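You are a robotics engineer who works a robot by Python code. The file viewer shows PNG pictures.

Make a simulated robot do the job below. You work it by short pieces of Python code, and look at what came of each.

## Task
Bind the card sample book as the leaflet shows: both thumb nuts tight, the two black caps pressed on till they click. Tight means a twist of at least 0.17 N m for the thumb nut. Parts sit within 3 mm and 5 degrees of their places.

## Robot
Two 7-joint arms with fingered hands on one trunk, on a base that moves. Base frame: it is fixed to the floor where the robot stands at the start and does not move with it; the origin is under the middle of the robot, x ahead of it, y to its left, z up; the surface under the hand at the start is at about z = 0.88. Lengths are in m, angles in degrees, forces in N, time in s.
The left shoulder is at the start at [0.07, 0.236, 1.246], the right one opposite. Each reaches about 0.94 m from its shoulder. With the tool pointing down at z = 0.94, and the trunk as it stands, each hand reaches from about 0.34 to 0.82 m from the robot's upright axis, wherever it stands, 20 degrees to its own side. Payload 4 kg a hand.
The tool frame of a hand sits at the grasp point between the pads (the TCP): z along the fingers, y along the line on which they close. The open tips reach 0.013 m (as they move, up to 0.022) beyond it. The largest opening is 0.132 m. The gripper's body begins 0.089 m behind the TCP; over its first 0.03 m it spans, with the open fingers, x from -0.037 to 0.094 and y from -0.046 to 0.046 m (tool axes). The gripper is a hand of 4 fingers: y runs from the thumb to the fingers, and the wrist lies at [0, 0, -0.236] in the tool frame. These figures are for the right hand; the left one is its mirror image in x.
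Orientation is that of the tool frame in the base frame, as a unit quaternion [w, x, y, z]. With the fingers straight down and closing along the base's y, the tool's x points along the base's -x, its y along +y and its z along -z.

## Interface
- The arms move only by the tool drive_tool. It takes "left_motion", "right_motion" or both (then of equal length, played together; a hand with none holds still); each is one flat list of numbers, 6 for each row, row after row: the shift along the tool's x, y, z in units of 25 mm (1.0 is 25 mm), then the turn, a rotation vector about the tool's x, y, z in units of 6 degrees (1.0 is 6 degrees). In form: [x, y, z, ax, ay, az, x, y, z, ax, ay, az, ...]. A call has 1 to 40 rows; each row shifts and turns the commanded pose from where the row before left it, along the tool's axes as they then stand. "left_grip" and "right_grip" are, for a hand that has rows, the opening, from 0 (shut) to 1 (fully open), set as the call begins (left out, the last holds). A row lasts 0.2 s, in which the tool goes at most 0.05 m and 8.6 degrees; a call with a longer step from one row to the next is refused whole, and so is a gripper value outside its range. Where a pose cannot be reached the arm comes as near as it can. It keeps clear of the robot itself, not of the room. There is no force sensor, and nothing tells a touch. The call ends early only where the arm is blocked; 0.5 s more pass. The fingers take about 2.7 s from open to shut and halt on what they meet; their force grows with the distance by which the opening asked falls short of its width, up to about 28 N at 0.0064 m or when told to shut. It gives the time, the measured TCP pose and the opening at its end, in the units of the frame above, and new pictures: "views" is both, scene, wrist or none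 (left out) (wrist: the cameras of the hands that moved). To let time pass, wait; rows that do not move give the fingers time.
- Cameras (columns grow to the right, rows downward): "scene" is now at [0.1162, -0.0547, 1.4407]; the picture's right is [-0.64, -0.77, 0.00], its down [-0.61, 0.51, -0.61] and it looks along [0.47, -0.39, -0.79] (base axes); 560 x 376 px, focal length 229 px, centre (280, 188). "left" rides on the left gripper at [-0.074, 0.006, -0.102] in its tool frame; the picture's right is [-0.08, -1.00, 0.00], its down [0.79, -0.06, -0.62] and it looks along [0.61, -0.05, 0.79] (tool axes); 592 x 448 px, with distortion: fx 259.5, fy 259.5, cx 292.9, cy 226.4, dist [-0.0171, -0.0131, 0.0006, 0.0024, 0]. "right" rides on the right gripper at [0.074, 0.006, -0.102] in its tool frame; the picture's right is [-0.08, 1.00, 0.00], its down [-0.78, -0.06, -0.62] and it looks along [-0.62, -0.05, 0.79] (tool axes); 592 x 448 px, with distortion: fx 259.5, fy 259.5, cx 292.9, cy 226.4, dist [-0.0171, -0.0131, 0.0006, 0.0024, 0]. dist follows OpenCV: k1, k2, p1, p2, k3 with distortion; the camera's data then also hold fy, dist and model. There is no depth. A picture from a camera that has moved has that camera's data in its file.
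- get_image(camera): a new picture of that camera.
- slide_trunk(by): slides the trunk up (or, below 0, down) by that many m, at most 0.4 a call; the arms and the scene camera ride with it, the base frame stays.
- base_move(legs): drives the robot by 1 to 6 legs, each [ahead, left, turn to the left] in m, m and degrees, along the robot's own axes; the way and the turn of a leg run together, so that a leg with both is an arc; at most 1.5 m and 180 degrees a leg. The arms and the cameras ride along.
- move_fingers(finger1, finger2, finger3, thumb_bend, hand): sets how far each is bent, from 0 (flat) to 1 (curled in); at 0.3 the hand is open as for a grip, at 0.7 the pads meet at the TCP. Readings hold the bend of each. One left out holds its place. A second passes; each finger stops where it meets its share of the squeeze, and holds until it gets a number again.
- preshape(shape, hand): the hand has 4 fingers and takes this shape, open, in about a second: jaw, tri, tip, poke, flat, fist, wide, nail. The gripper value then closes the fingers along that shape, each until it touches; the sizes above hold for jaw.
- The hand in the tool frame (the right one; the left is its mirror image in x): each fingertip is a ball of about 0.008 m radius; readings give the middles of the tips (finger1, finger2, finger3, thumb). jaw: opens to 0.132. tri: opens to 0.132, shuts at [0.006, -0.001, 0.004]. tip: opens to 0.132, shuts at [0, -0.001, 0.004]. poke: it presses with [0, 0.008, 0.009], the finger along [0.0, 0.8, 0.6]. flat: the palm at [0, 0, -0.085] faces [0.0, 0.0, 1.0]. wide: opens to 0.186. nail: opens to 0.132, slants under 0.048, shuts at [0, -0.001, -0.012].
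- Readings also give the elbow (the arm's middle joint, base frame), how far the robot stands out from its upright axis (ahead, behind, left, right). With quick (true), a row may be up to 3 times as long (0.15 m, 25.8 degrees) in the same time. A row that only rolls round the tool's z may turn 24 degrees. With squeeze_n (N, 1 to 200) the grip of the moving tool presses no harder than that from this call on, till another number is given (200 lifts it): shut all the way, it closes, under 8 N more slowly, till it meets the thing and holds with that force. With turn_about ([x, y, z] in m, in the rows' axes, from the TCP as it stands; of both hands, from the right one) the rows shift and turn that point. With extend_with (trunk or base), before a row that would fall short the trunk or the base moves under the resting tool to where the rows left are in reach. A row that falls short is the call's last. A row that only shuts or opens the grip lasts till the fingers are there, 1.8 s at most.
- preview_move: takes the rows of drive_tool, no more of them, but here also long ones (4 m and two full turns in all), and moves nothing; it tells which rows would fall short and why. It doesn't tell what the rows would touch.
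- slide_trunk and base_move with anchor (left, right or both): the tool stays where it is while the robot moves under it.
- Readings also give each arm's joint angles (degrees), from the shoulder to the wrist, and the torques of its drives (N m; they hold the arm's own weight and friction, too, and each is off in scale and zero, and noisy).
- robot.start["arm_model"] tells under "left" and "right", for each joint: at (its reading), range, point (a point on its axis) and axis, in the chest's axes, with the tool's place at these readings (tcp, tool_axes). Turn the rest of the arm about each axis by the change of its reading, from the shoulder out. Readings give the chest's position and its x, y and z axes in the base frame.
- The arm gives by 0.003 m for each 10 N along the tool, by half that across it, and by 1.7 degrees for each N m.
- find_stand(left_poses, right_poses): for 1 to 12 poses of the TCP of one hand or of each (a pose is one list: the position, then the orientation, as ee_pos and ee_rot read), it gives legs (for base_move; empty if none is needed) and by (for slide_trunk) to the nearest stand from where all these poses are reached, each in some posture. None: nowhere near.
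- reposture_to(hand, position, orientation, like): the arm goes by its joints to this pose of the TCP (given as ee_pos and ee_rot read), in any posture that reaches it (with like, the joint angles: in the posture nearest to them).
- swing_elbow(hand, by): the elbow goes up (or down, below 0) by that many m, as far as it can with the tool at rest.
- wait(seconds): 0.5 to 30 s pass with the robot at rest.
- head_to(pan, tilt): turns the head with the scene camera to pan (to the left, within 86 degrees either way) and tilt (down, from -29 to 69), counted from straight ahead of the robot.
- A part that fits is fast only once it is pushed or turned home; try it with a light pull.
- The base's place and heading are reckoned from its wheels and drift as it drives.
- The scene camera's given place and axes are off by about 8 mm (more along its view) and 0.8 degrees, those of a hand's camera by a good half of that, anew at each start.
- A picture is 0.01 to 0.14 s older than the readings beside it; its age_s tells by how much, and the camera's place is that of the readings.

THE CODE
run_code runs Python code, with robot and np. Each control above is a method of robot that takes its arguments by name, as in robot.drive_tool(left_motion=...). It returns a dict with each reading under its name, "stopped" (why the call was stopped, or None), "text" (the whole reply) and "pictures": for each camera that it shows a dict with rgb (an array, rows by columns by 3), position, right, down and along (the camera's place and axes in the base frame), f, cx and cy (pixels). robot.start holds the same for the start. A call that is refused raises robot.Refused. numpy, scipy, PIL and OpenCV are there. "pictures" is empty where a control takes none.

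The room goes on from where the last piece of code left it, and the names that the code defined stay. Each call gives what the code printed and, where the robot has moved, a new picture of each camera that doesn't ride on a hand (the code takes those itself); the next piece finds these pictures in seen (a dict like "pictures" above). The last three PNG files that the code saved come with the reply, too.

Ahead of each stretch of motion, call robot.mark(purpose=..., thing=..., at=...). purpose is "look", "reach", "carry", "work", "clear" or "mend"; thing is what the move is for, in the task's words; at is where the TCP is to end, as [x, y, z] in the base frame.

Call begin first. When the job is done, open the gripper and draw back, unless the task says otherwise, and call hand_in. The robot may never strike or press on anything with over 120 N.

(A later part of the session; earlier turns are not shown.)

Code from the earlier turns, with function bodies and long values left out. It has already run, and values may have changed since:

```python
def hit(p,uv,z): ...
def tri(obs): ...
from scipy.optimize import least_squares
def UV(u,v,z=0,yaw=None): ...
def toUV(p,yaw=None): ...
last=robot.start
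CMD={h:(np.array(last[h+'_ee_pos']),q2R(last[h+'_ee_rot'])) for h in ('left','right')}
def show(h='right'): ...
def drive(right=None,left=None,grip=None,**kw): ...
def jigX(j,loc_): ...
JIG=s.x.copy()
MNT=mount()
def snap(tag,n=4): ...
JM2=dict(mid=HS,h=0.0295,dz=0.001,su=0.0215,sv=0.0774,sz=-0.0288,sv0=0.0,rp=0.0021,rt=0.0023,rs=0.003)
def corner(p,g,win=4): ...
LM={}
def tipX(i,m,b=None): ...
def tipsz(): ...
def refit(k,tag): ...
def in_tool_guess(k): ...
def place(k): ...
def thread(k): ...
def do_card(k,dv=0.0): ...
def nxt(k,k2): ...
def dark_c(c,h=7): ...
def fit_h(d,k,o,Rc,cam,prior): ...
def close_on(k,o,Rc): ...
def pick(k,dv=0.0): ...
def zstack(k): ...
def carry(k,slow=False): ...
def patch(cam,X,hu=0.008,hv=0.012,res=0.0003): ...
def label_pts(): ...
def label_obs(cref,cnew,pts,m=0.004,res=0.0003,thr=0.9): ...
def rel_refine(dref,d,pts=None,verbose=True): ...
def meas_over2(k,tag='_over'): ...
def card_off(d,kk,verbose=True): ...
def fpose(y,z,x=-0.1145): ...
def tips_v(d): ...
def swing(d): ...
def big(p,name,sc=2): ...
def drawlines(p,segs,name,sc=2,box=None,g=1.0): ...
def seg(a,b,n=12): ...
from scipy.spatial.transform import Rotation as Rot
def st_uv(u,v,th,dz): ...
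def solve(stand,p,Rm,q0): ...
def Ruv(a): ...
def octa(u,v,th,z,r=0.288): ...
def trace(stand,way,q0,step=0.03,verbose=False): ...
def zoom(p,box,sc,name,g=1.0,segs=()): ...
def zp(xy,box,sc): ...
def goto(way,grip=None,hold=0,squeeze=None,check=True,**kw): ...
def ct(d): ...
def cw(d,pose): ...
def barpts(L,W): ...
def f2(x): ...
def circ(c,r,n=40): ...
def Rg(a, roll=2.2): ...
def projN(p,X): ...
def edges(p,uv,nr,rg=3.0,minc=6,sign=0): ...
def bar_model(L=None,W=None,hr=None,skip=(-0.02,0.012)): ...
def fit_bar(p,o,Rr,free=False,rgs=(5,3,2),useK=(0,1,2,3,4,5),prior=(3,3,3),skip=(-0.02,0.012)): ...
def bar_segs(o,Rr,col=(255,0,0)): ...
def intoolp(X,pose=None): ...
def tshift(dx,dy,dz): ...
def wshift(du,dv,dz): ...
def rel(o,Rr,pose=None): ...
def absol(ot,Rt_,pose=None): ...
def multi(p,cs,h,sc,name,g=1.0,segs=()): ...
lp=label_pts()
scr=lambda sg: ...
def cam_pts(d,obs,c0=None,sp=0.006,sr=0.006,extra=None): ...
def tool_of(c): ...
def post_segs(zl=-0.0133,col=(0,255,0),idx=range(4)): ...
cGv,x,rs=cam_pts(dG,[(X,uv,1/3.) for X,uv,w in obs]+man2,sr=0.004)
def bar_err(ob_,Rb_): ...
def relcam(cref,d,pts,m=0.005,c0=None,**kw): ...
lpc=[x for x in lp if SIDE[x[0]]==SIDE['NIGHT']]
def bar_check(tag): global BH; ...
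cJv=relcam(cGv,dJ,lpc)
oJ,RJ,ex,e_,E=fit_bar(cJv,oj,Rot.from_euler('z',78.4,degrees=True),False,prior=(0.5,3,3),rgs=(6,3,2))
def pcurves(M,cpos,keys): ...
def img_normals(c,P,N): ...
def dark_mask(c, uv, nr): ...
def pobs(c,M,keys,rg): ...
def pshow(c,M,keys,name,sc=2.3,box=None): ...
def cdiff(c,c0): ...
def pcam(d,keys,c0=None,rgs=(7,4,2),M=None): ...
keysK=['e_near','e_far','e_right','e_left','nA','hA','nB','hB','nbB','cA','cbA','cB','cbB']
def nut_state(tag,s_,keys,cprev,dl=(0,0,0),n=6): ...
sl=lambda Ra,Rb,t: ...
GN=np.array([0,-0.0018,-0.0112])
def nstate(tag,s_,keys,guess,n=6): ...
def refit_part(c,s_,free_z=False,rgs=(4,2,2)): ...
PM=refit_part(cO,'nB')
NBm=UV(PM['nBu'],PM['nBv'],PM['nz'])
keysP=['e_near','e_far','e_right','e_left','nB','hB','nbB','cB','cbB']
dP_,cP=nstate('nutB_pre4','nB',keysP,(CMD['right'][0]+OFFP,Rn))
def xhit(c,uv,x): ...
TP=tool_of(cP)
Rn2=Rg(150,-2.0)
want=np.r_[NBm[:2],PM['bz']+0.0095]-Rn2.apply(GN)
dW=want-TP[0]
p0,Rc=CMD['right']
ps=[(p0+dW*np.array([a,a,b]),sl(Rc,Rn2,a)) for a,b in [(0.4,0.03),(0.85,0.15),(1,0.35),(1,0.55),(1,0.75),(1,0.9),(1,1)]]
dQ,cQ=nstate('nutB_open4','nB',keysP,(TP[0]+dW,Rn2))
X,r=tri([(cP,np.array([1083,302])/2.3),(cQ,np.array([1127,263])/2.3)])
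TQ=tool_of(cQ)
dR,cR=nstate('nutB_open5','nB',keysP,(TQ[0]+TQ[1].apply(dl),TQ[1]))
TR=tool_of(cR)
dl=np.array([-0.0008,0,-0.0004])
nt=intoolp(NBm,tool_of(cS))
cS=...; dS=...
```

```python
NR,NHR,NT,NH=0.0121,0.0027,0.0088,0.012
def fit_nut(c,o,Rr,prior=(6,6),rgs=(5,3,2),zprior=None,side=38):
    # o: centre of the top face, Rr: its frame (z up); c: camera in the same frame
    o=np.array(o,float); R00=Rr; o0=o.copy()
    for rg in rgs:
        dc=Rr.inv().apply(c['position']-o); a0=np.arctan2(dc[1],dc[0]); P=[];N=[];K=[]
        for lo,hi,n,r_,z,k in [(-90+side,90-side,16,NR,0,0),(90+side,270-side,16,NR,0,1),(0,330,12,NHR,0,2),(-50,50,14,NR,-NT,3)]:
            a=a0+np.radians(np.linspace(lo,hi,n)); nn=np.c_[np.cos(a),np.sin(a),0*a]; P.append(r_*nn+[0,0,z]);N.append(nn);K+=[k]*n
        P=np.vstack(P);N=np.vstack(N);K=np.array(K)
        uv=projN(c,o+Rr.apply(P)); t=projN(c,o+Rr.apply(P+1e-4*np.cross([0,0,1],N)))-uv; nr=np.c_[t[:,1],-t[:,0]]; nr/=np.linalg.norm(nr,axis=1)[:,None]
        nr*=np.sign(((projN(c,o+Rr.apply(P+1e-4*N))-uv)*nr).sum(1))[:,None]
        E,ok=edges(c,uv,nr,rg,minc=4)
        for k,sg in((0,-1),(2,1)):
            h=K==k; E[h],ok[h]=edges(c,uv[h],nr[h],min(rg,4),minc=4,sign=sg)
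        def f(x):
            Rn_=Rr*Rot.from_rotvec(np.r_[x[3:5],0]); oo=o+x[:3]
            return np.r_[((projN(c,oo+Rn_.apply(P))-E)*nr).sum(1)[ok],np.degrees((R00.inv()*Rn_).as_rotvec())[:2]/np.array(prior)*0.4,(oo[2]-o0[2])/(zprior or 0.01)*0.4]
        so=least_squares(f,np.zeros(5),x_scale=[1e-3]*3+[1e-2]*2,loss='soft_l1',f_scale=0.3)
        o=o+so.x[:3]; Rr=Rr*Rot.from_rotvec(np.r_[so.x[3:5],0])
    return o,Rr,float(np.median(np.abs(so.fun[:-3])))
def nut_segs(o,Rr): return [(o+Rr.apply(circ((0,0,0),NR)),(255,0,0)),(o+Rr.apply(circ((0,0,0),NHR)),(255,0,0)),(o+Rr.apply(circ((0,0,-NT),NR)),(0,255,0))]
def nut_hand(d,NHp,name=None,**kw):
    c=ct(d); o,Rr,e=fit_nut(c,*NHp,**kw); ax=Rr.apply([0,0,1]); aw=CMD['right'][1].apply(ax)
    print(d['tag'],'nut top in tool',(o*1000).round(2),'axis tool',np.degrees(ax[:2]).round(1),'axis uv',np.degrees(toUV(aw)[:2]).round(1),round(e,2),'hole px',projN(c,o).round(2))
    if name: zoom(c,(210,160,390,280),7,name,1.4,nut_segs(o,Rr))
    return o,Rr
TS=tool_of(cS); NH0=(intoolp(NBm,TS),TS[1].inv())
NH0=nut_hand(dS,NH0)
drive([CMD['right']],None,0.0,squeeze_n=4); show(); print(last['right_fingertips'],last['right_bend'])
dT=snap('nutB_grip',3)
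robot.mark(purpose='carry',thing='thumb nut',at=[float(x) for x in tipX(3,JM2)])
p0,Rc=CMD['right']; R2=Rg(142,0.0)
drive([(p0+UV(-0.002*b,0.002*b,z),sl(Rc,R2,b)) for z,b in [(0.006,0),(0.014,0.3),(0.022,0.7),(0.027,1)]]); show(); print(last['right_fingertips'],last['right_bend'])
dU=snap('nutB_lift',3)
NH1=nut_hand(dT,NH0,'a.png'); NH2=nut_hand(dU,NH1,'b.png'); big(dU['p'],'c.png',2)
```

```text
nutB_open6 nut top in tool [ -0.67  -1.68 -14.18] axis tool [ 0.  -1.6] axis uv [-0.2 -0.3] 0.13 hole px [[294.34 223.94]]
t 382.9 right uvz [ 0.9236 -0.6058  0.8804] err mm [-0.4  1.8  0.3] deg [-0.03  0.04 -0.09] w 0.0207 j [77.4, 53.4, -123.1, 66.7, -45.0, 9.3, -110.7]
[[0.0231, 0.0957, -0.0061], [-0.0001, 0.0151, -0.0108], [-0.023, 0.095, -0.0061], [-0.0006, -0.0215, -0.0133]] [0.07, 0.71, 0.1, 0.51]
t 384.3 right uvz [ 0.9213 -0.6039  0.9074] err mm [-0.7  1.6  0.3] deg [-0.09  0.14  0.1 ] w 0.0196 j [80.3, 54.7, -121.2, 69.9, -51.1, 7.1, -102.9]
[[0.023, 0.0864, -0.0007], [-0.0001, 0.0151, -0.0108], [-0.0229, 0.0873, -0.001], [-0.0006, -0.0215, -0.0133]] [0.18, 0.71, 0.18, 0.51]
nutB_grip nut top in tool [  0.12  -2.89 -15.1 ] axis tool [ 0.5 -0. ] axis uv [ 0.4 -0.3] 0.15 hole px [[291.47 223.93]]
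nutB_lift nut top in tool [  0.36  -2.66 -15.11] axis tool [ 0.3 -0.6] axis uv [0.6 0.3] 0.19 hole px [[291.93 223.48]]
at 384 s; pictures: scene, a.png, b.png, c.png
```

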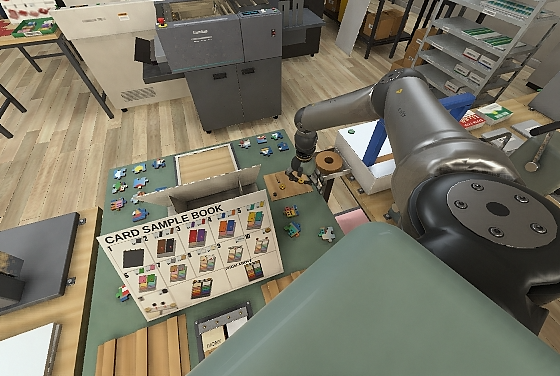

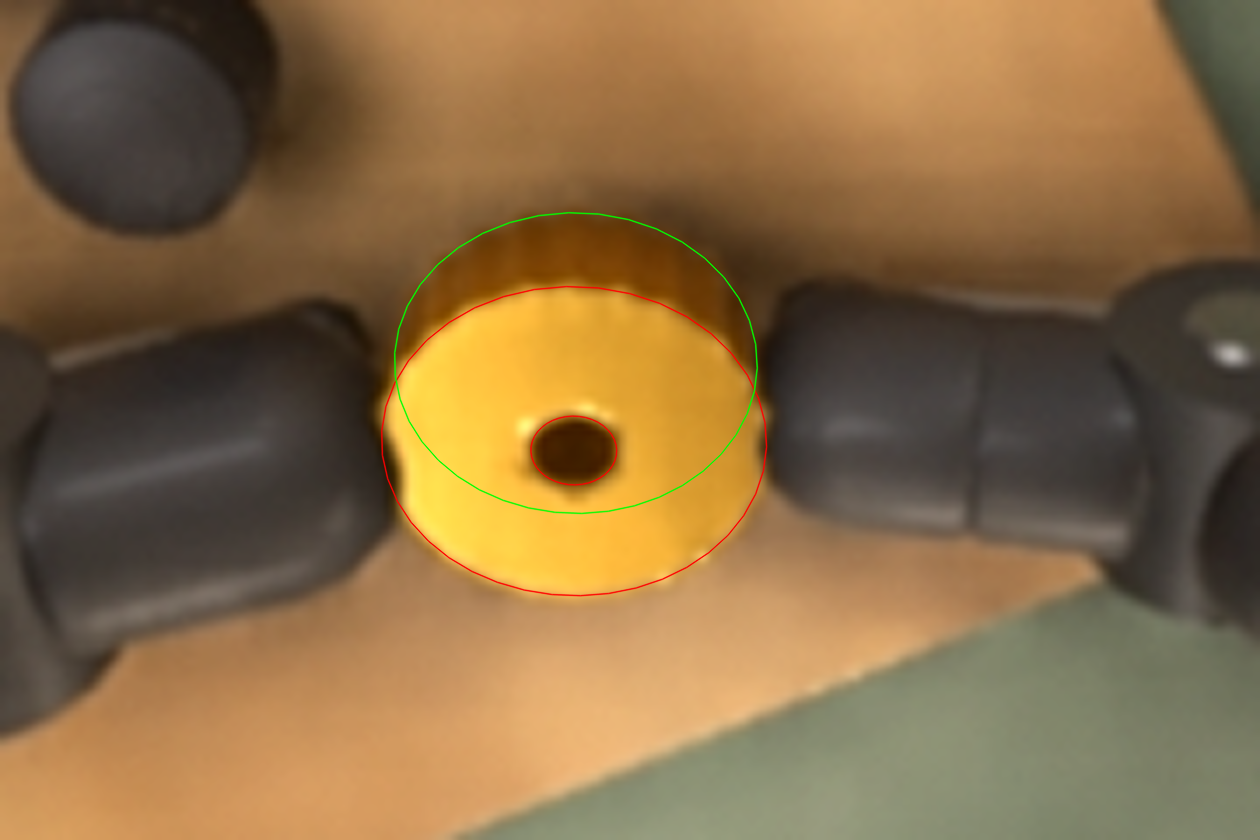

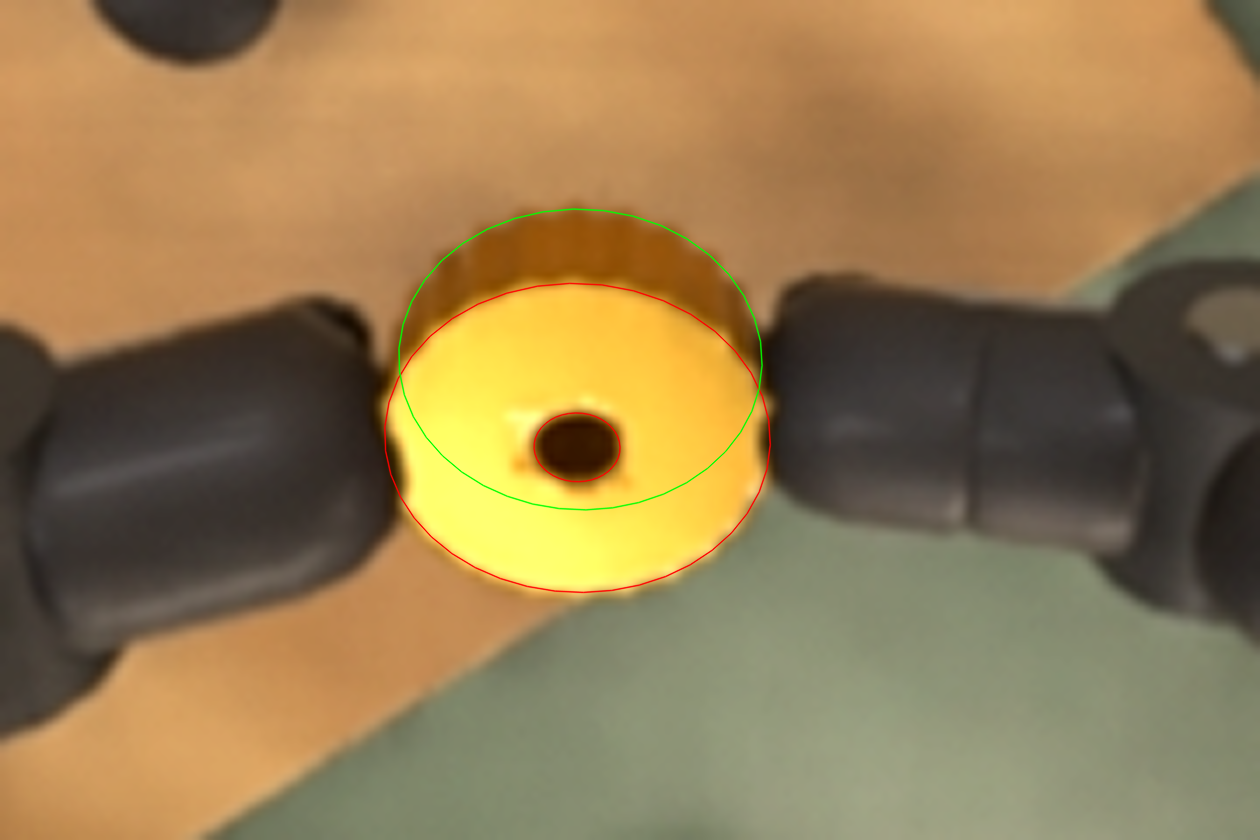

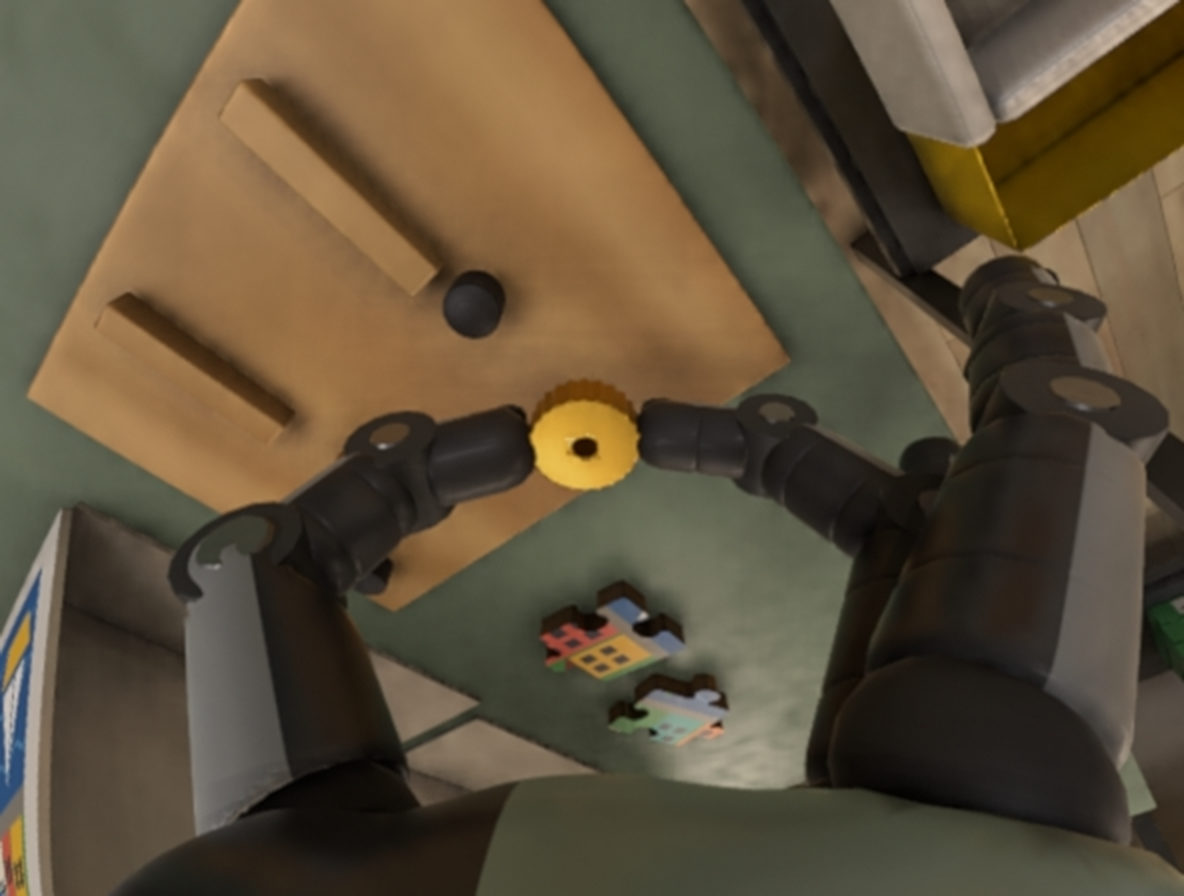

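```python
OFFJ=tool_of(cJv)[0]-(dJ_cmd:=UV(0.5399,-0.2089,0.9424)); print(toUV(OFFJ)*1000)
OFFJ=UV(0.0024,-0.0006,-0.0003)
Rs=Rg(148,0.0)
Tj=tipX(3,JM2)+[0,0,NH+0.022]-Rs.apply(NH2[0])-OFFJ; print(toUV(Tj))
way=[(UV(0.88,-0.585,0.935),Rg(135,0)),(UV(0.66,-0.55,0.94),Rg(135,0)),(UV(0.565,-0.44,0.94),Rg(140,0)),(UV(0.545,-0.32,0.94),Rs),(Tj,Rs)]
goto(way,rad=0.05,vmax=0.042,acc=0.012)
dV=snap('nutB_hov',5); print(last['right_fingertips'],last['right_bend'])
NH3=nut_hand(dV,NH2,'b.png')
cV0=cw(dV,(CMD['right'][0]+OFFJ,CMD['right'][1]))
BARJ=(oJ,RJ)
zoom(cV0,None,2.3,'a.png',1.0,bar_segs(*BARJ)+[(circ(tipX(i,JM2),0.0017),(0,255,0)) for i in range(4)])
```

```text
[ 3.2245 -0.9905  0.8538]
[ 0.5405 -0.2627  0.9378]
t 388.7 right uvz [ 0.5395 -0.2626  0.9378] err mm [-1.   0.1 -0. ] deg [-0.34  0.06 -0.16] w 0.0196 j [74.7, 11.2, -117.4, 119.6, -70.6, -27.7, -20.6]
[[0.023, 0.0864, -0.0007], [-0.0001, 0.0151, -0.0108], [-0.0229, 0.0873, -0.001], [0.0, -0.0225, -0.012]] [0.18, 0.71, 0.18, 0.51]
nutB_hov nut top in tool [  0.56  -3.5  -14.97] axis tool [-0.4 -3.3] axis uv [1.4 3.1] 0.22 hole px [[290.   223.04]]
at 389 s; pictures: scene, b.png, a.png
```

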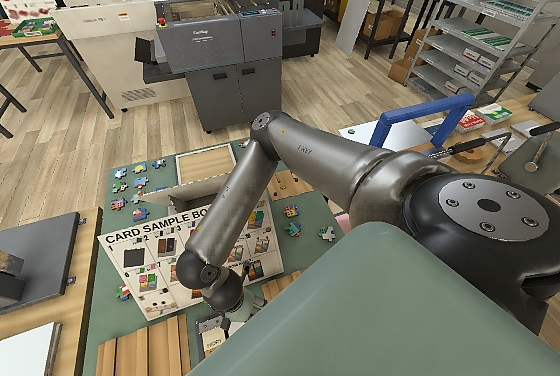

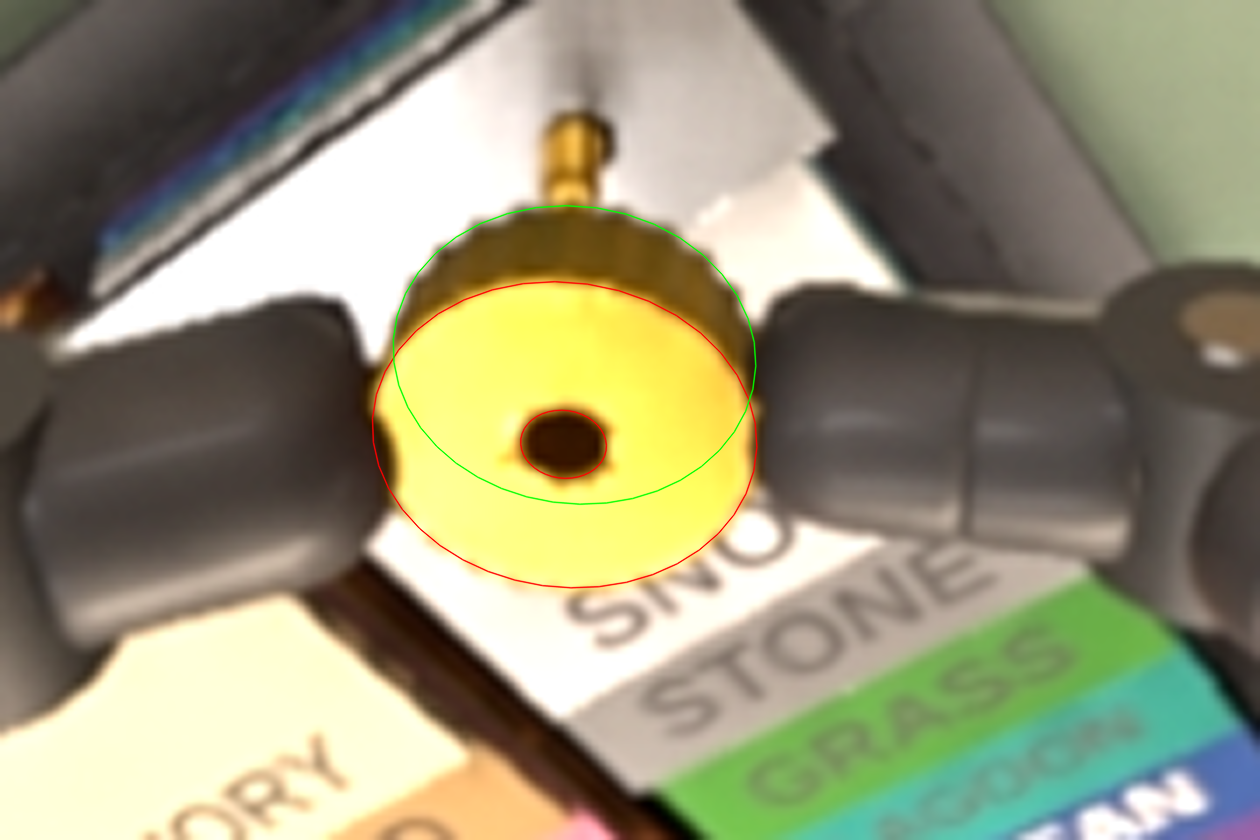

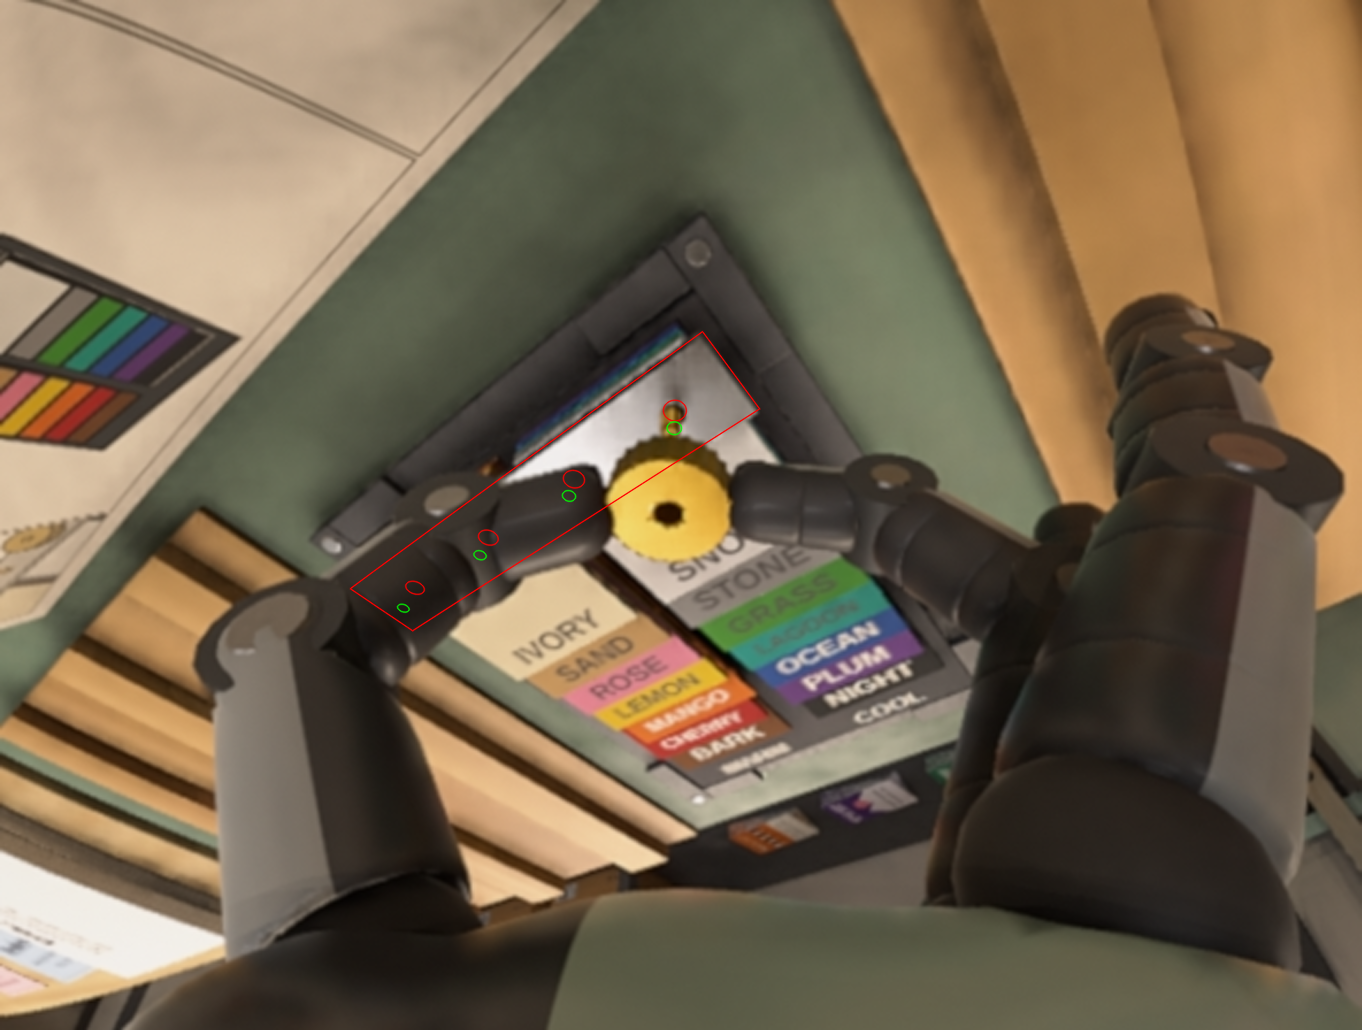

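```python
def blobc(c,uv,rad,bright=True,it=5):
    im=np.asarray(c['rgb'],float).mean(-1); uv=np.array(uv,float)
    for _ in range(it):
        x0,y0=np.round(uv).astype(int); h=int(rad*1.8)+1
        yy,xx=np.mgrid[y0-h:y0+h+1,x0-h:x0+h+1]; w=im[yy,xx]; r=np.hypot(xx-uv[0],yy-uv[1])
        bg=np.median(w[(r>rad*1.3)&(r<rad*1.8)]); fg=np.median(w[r<rad*0.6]); m=np.clip((w-bg)/(fg-bg),0,1); m=np.clip((m-0.25)/0.5,0,1)*(r<rad*1.35)
        uv=np.array([(m*xx).sum(),(m*yy).sum()])/m.sum()
    return uv
def jig_marks_obs(c,which):
    obs=[]
    for k in which:
        if k in('sR','sL'):
            X=scr(-1 if k=='sR' else 1); g=projN(c,X)[0]; rad=0.003*259.5/((X-c['position'])@c['along']); obs.append((X,blobc(c,g,rad),1/0.3))
        else:
            X=LM[k]; g=projN(c,X)[0]; obs.append((X,np.array(corner(c,g),float).ravel(),1/0.4))
    return obs
obs=jig_marks_obs(cV0,['sR','sL','A','B']); print([o[1].round(2) for o in obs])
cV,x,rs=cam_pts(dV,obs,c0=cV0,sr=0.005); print(x,rs.round(2).tolist())
obl=label_obs(cGv,cV,lpc,m=0.004); print(len(obl),[(k,(projN(cV,X)[0]-uv).round(1).tolist()) for k,X,uv in obl])
def post_outline(c,i,col=(0,255,0)):
    t=tipX(i,JM2); return [(circ(t,0.0017),col),(circ(t-[0,0,0.001],0.0023),(0,255,255)),(circ(np.r_[t[:2],oJ[2]],0.0023),(0,0,255))]
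multi(cV,[(292,183),(303,110),(143,237)],14,16,'a.png',0.9,post_outline(cV,3)+[([o[0]],(255,0,0)) for o in obs])
multi(cV,[(292,183),(104,147),(45,196)],14,16,'b.png',0.9,[([o[0]],(255,0,0)) for o in obs])
```

```text
[array([302.87, 109.93]), array([143.83, 236.97]), array([104.83, 146.51]), array([ 44.44, 195.56])]
[ 0.001  -0.001  -0.0002 -0.002   0.0012  0.0088] [[0.0, 0.1], [0.01, 0.31], [-0.42, -1.2], [0.46, -0.11]]
7 [('NIGHT', [-0.3, -0.8]), ('NIGHT', [-0.2, -0.8]), ('NIGHT', [-0.2, -0.8]), ('PLUM', [-0.3, -0.7]), ('PLUM', [-0.3, -0.8]), ('PLUM', [-0.2, -0.8]), ('OCEAN', [-0.2, -0.8])]
at 389 s; pictures: a.png, b.png
```

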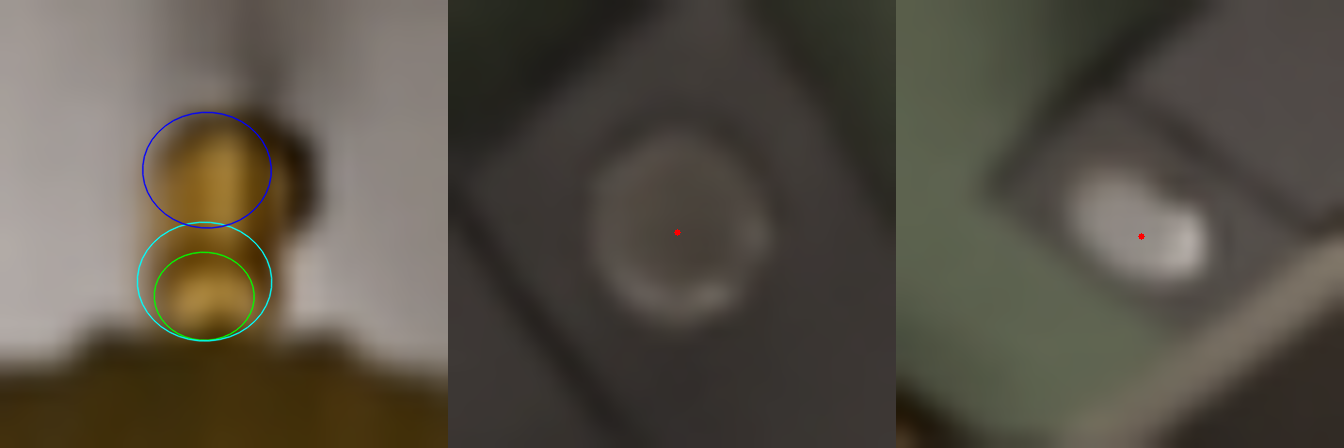

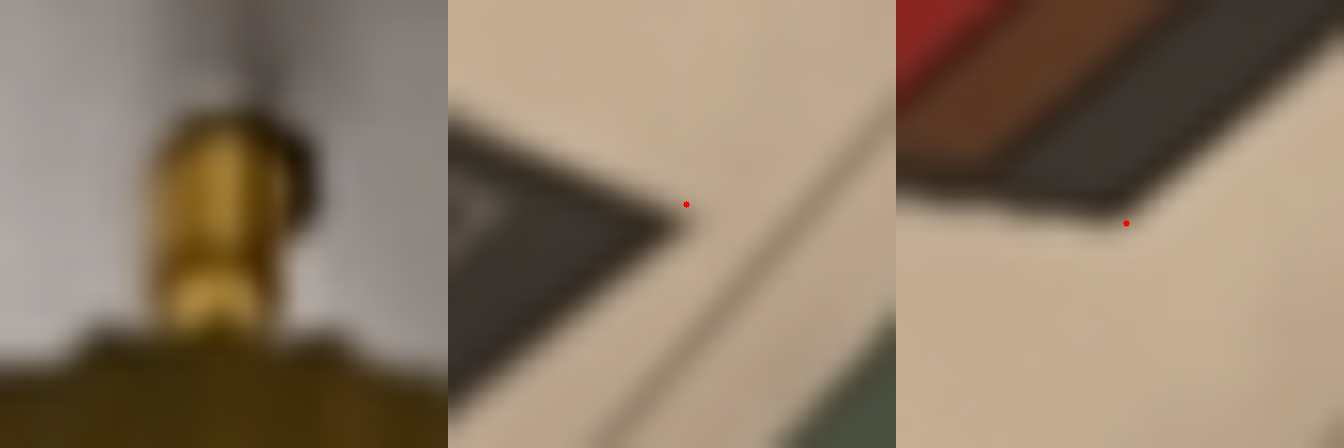

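```python
PT=hit(cV,projN(cV,tipX(3,JM2))[0]+[0.6,0.6],tipX(3,JM2)[2]); print((toUV(PT)-toUV(tipX(3,JM2)))*1000)
# marks re-anchored to this view so that later fits are relative to it
MK={k:hit(cV,o[1],o[0][2]) for k,o in zip(['sR','sL','A','B'],obs)}
def jmarks(c,which):
    o=[]
    for k in which:
        X=MK[k]; g=projN(c,X)[0]
        if not(12<g[0]<580 and 12<g[1]<436): continue
        if k[0]=='s': rad=0.003*259.5/((X-c['position'])@c['along']); o.append((X,blobc(c,g,rad),1/0.2))
        else: o.append((X,np.array(corner(c,g),float).ravel(),1/0.3))
    return o
def jcam(d,guess,which,cref=None,pts=None):
    c0=cw(d,guess); c=c0
    for it in range(2):
        o=jmarks(c,which)
        if cref is not None: o=o+[(X,uv,1/0.5) for k,X,uv in label_obs(cref,c,pts,m=0.003)]
        c,x,rs=cam_pts(d,o,c0=c0,sp=0.002,sr=0.004)
    print('jcam',len(o),(x*1000).round(1),np.abs(rs).max().round(2)); return c
DEP=0.0006
def hub(NHp,T_,dep=None):
    o,Rr=NHp; r_=o-MNT[0]; o=o+r_/r_[2]*(DEP if dep is None else dep)
    return T_[0]+T_[1].apply(o+Rr.apply([0,0,-NH])),T_[1].apply(Rr.apply([0,0,1]))
TV=tool_of(cV); hb,ax=hub(NH3,TV); print((toUV(hb)-toUV(PT))*1000,np.degrees(toUV(ax)[:2]))
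Rs2=Rg(148,-2.5); p0,Rc=CMD['right']; dR_=Rs2*Rc.inv()
newT=PT+[0,0,0.0025]-dR_.apply(hb-TV[0]); dW=newT-TV[0]; print(toUV(dW)*1000)
dW[:2]*=0.8
drive([(p0+dW*np.array([a,a,b]),sl(Rc,Rs2,a)) for a,b in [(0.4,0.2),(0.85,0.55),(1,0.85),(1,1)]]); show()
dW1=snap('nutB_over',5); NH4=nut_hand(dW1,NH3,'b.png')
cW=jcam(dW1,(TV[0]+dW,dR_*TV[1]),['sR','sL','A','B'],cV,lp); TW=tool_of(cW); hb,ax=hub(NH4,TW); print((toUV(hb)-toUV(PT))*1000,np.degrees(toUV(ax)[:2]))
zoom(cW,None,2.3,'a.png',1.0,[([MK[k]],(255,0,0)) for k in MK]+[(circ(PT,0.0017),(0,255,0))])
```

```text
[-0.4918 -0.0375  0.    ]
[ 0.2912 -1.0646 20.9476] [1.7487 3.2672]
[ -0.2349   1.1546 -18.5703]
t 389.8 right uvz [ 0.5407 -0.2615  0.9181] err mm [ 0.3  0.2 -1.1] deg [-0.47  0.11 -0.2 ] w 0.0193 j [72.5, 12.0, -119.2, 118.3, -67.5, -32.5, -23.4]
nutB_over nut top in tool [  0.52  -3.1  -14.55] axis tool [-0.  -3.7] axis uv [0.6 1. ] 0.19 hole px [[290.92 222.49]]
code225:7: RuntimeWarning: divide by zero encountered in divide
  bg=np.median(w[(r>rad*1.3)&(r<rad*1.8)]); fg=np.median(w[r<rad*0.6]); m=np.clip((w-bg)/(fg-bg),0,1); m=np.clip((m-0.25)/0.5,0,1)*(r<rad*1.35)
code225:7: RuntimeWarning: invalid value encountered in divide
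  bg=np.median(w[(r>rad*1.3)&(r<rad*1.8)]); fg=np.median(w[r<rad*0.6]); m=np.clip((w-bg)/(fg-bg),0,1); m=np.clip((m-0.25)/0.5,0,1)*(r<rad*1.35)
code225:5: RuntimeWarning: invalid value encountered in cast
  x0,y0=np.round(uv).astype(int); h=int(rad*1.8)+1
code225:6: RuntimeWarning: overflow encountered in scalar subtract
  yy,xx=np.mgrid[y0-h:y0+h+1,x0-h:x0+h+1]; w=im[yy,xx]; r=np.hypot(xx-uv[0],yy-uv[1])
numpy/lib/_index_tricks_impl.py:166: RuntimeWarning: overflow encountered in scalar subtract
  math.ceil((stop - start) / step))
Traceback (most recent call last):
  File "code226", line 30, in <module>
    cW=jcam(dW1,(TV[0]+dW,dR_*TV[1]),['sR','sL','A','B'],cV,lp); TW=tool_of(cW); hb,ax=hub(NH4,TW); print((toUV(hb)-toUV(PT))*1000,np.degrees(toUV(ax)[:2]))
  File "code226", line 16, in jcam
    o=jmarks(c,which)
  File "code226", line 10, in jmarks
    if k[0]=='s': rad=0.003*259.5/((X-c['position'])@c['along']); o.append((X,blobc(c,g,rad),1/0.2))
                                                                              ~~~~~^^^^^^^^^
  File "code225", line 6, in blobc
    yy,xx=np.mgrid[y0-h:y0+h+1,x0-h:x0+h+1]; w=im[yy,xx]; r=np.hypot(xx-uv[0],yy-uv[1])
                                               ~~^^^^^^^
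IndexError: index 9223372036854775797 is out of bounds for axis 0 with size 448
at 390 s; pictures: scene, b.png
```

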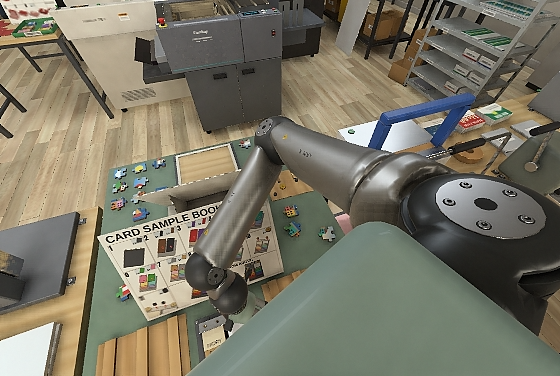

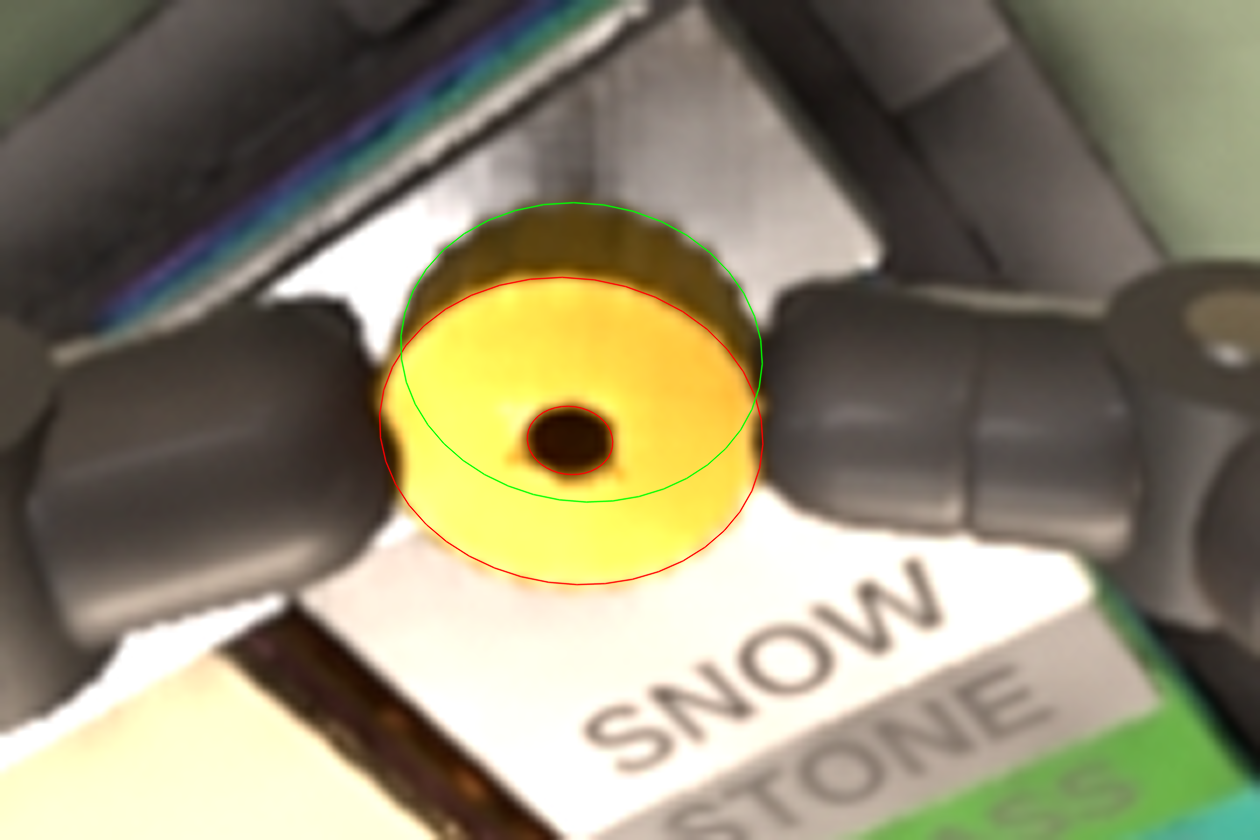

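```python
cW=jcam(dW1,(TV[0]+dW,dR_*TV[1]),['sR','A','B'],cV,lp); TW=tool_of(cW)
for dep in (0,0.0006): hb,ax=hub(NH4,TW,dep); print((toUV(hb)-toUV(PT))*1000,np.degrees(toUV(ax)[:2]),'tool',TW[1].inv().apply(hb-PT)*1000)
zoom(cW,None,2.3,'a.png',1.0,[([MK[k]],(255,0,0)) for k in MK]+[(circ(PT,0.0017),(0,255,0))])
```

```text
Traceback (most recent call last):
  File "code227", line 2, in <module>
    cW=jcam(dW1,(TV[0]+dW,dR_*TV[1]),['sR','A','B'],cV,lp); TW=tool_of(cW)
  File "code226", line 16, in jcam
    o=jmarks(c,which)
  File "code226", line 10, in jmarks
    if k[0]=='s': rad=0.003*259.5/((X-c['position'])@c['along']); o.append((X,blobc(c,g,rad),1/0.2))
                                                                              ~~~~~^^^^^^^^^
  File "code225", line 6, in blobc
    yy,xx=np.mgrid[y0-h:y0+h+1,x0-h:x0+h+1]; w=im[yy,xx]; r=np.hypot(xx-uv[0],yy-uv[1])
                                               ~~^^^^^^^
IndexError: index 9223372036854775797 is out of bounds for axis 0 with size 448
at 390 s; pictures: none, as the robot has not moved
```

```python
c0=cw(dW1,(TV[0]+dW,dR_*TV[1]))
zoom(c0,None,2.3,'a.png',1.0,[([MK[k]],(255,0,0)) for k in MK]+[(circ(PT,0.0017),(0,255,0))])
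multi(c0,[projN(c0,MK[k])[0] for k in ('sR','sL','A')],14,16,'b.png',1.5,[([MK[k]],(255,0,0)) for k in MK])
```

```text
at 390 s; pictures: a.png, b.png
```

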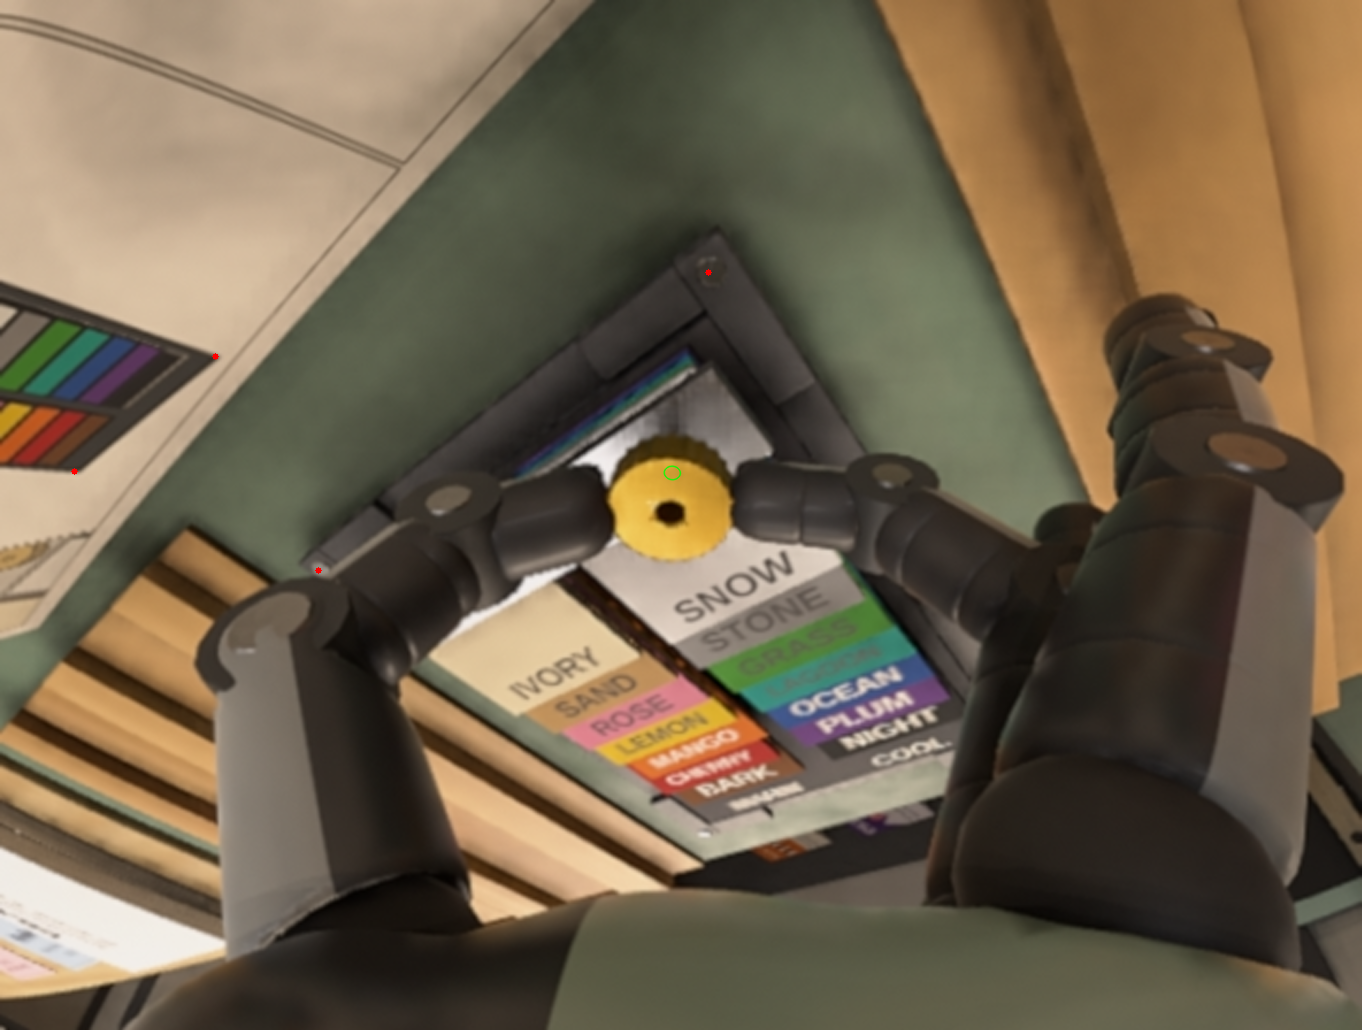

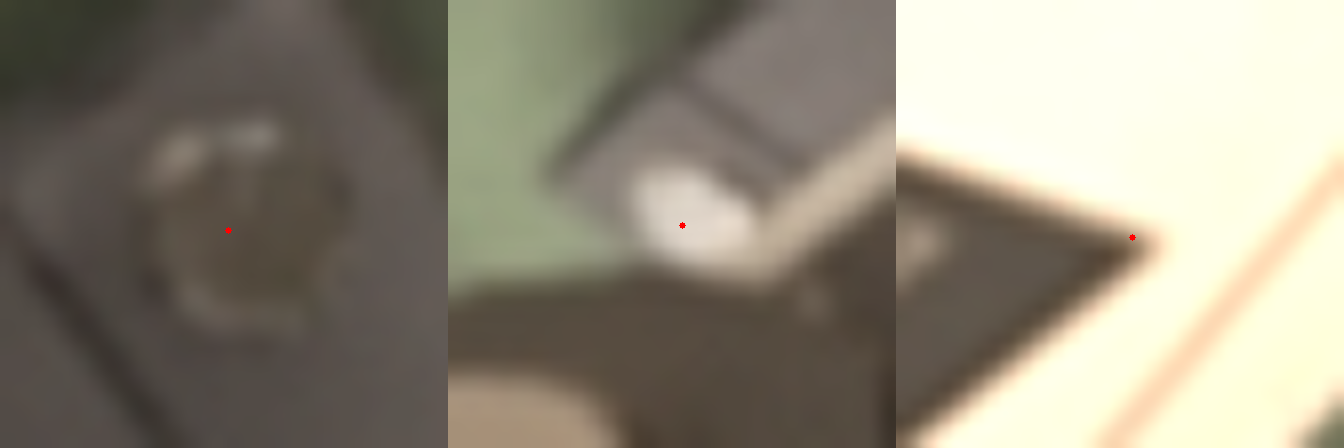

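```python
jp=[('jig',jigX(JIG,np.array([0.025,-0.080,JM2['sz']-0.0005]))),('jig',jigX(JIG,np.array([0.022,-0.040,JM2['sz']-0.0005])))]
cW=jcam(dW1,(TV[0]+dW,dR_*TV[1]),['A','B'],cV,lp+jp); TW=tool_of(cW)
print([(k,(projN(cW,X)[0]-uv).round(1).tolist()) for k,X,uv in label_obs(cV,cW,lp+jp,m=0.003)])
for dep in (0,0.0006): hb,ax=hub(NH4,TW,dep); print((toUV(hb)-toUV(PT))*1000,np.degrees(toUV(ax)[:2]),'tool',TW[1].inv().apply(hb-PT)*1000)
multi(cW,[projN(c0,MK[k])[0] for k in ('sR','sL','A')],14,16,'b.png',1.5,[([MK[k]],(255,0,0)) for k in MK])
```

```text
jcam 35 [-0.6 -0.1 -0.7 -0.1 -0.   0.3] 0.27
[('BARK', [-0.1, 0.0]), ('BARK', [0.0, -0.0]), ('BARK', [0.1, 0.0]), ('NIGHT', [0.1, 0.1]), ('NIGHT', [-0.0, -0.0]), ('NIGHT', [0.0, -0.0]), ('CHERRY', [0.0, 0.0]), ('CHERRY', [0.2, -0.0]), ('CHERRY', [-0.1, -0.0]), ('PLUM', [0.0, 0.0]), ('PLUM', [0.0, 0.0]), ('PLUM', [0.1, 0.0]), ('MANGO', [-0.0, -0.0]), ('MANGO', [-0.0, 0.0]), ('MANGO', [0.0, 0.0]), ('OCEAN', [0.0, 0.0]), ('OCEAN', [-0.0, 0.0]), ('OCEAN', [0.1, 0.0]), ('LEMON', [0.0, -0.0]), ('LEMON', [-0.1, -0.1]), ('LEMON', [-0.0, -0.1]), ('ROSE', [0.0, -0.0]), ('ROSE', [-0.0, -0.0]), ('ROSE', [0.0, -0.0]), ('SAND', [-0.0, -0.0]), ('SAND', [0.0, -0.0]), ('SAND', [0.0, -0.0]), ('STONE', [0.0, 0.0]), ('STONE', [-0.1, -0.1]), ('IVORY', [0.0, -0.0]), ('IVORY', [-0.0, -0.0]), ('IVORY', [-0.0, -0.0]), ('jig', [-0.3, 0.1])]
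[ 0.7974 -0.6436  3.248 ] [0.9635 1.2161] tool [ 1.0085 -0.0048 -3.253 ]
[ 0.4534 -0.3443  2.6514] [0.9635 1.2161] tool [ 0.5594 -0.0511 -2.653 ]
at 390 s; pictures: b.png
```

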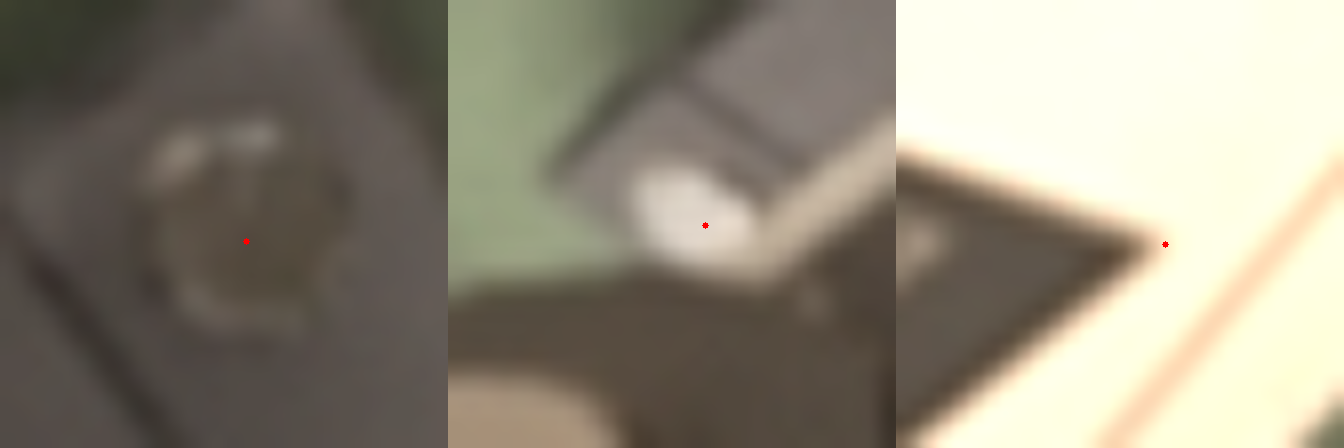

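```python
def ncheck(tag,guess,NHp,cref,which=('A','B'),pt=None,name='b.png',n=4):
    d=snap(tag,n); N_=nut_hand(d,NHp,name); c=jcam(d,guess,list(which),cref,lp+jp); T_=tool_of(c); pt=PT if pt is None else pt
    hb,ax=hub(N_,T_,0.0003); print('hub-tip uvz',((toUV(hb)-toUV(pt))*1000).round(2),'tilt',np.degrees(toUV(ax)[:2]).round(1),'tool',(T_[1].inv().apply(hb-pt)*1000).round(2))
    return d,c,T_,N_
p0,Rc=CMD['right']; lat=Rc.apply([-0.0006,0,0])
drive([(p0+lat+[0,0,-z],Rc) for z in (0.0008,0.002,0.0035,0.005)]); show()
dX,cX,TX,NH5=ncheck('nutB_on',(TW[0]+lat+[0,0,-0.005],TW[1]),NH4,cV); print(last['right_fingertips'],last['right_joint torques'])
```

```text
t 391.0 right uvz [ 0.54   -0.2609  0.9124] err mm [ 0.1  0.5 -1.8] deg [-0.47  0.11 -0.2 ] w 0.0193 j [71.9, 12.0, -119.6, 117.5, -66.8, -33.0, -24.3]
nutB_on nut top in tool [  1.17  -3.12 -15.39] axis tool [ 3.1 -2.6] axis uv [ 2.7 -1.6] 0.19 hole px [[290.73 222.45]]
jcam 36 [ 0.4 -1.3  0.7  1.1  0.6  0.5] 0.36
hub-tip uvz [ 0.55 -0.72 -2.67] tilt [ 3.  -1.3] tool [0.86 0.41 2.66]
[[0.023, 0.0864, -0.0007], [-0.0001, 0.0151, -0.0108], [-0.0229, 0.0873, -0.001], [0.0, -0.0225, -0.012]] [15.68, -2.36, 6.77, 5.39, -0.01, 0.01, 0.08]
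at 391 s; pictures: scene, b.png
```

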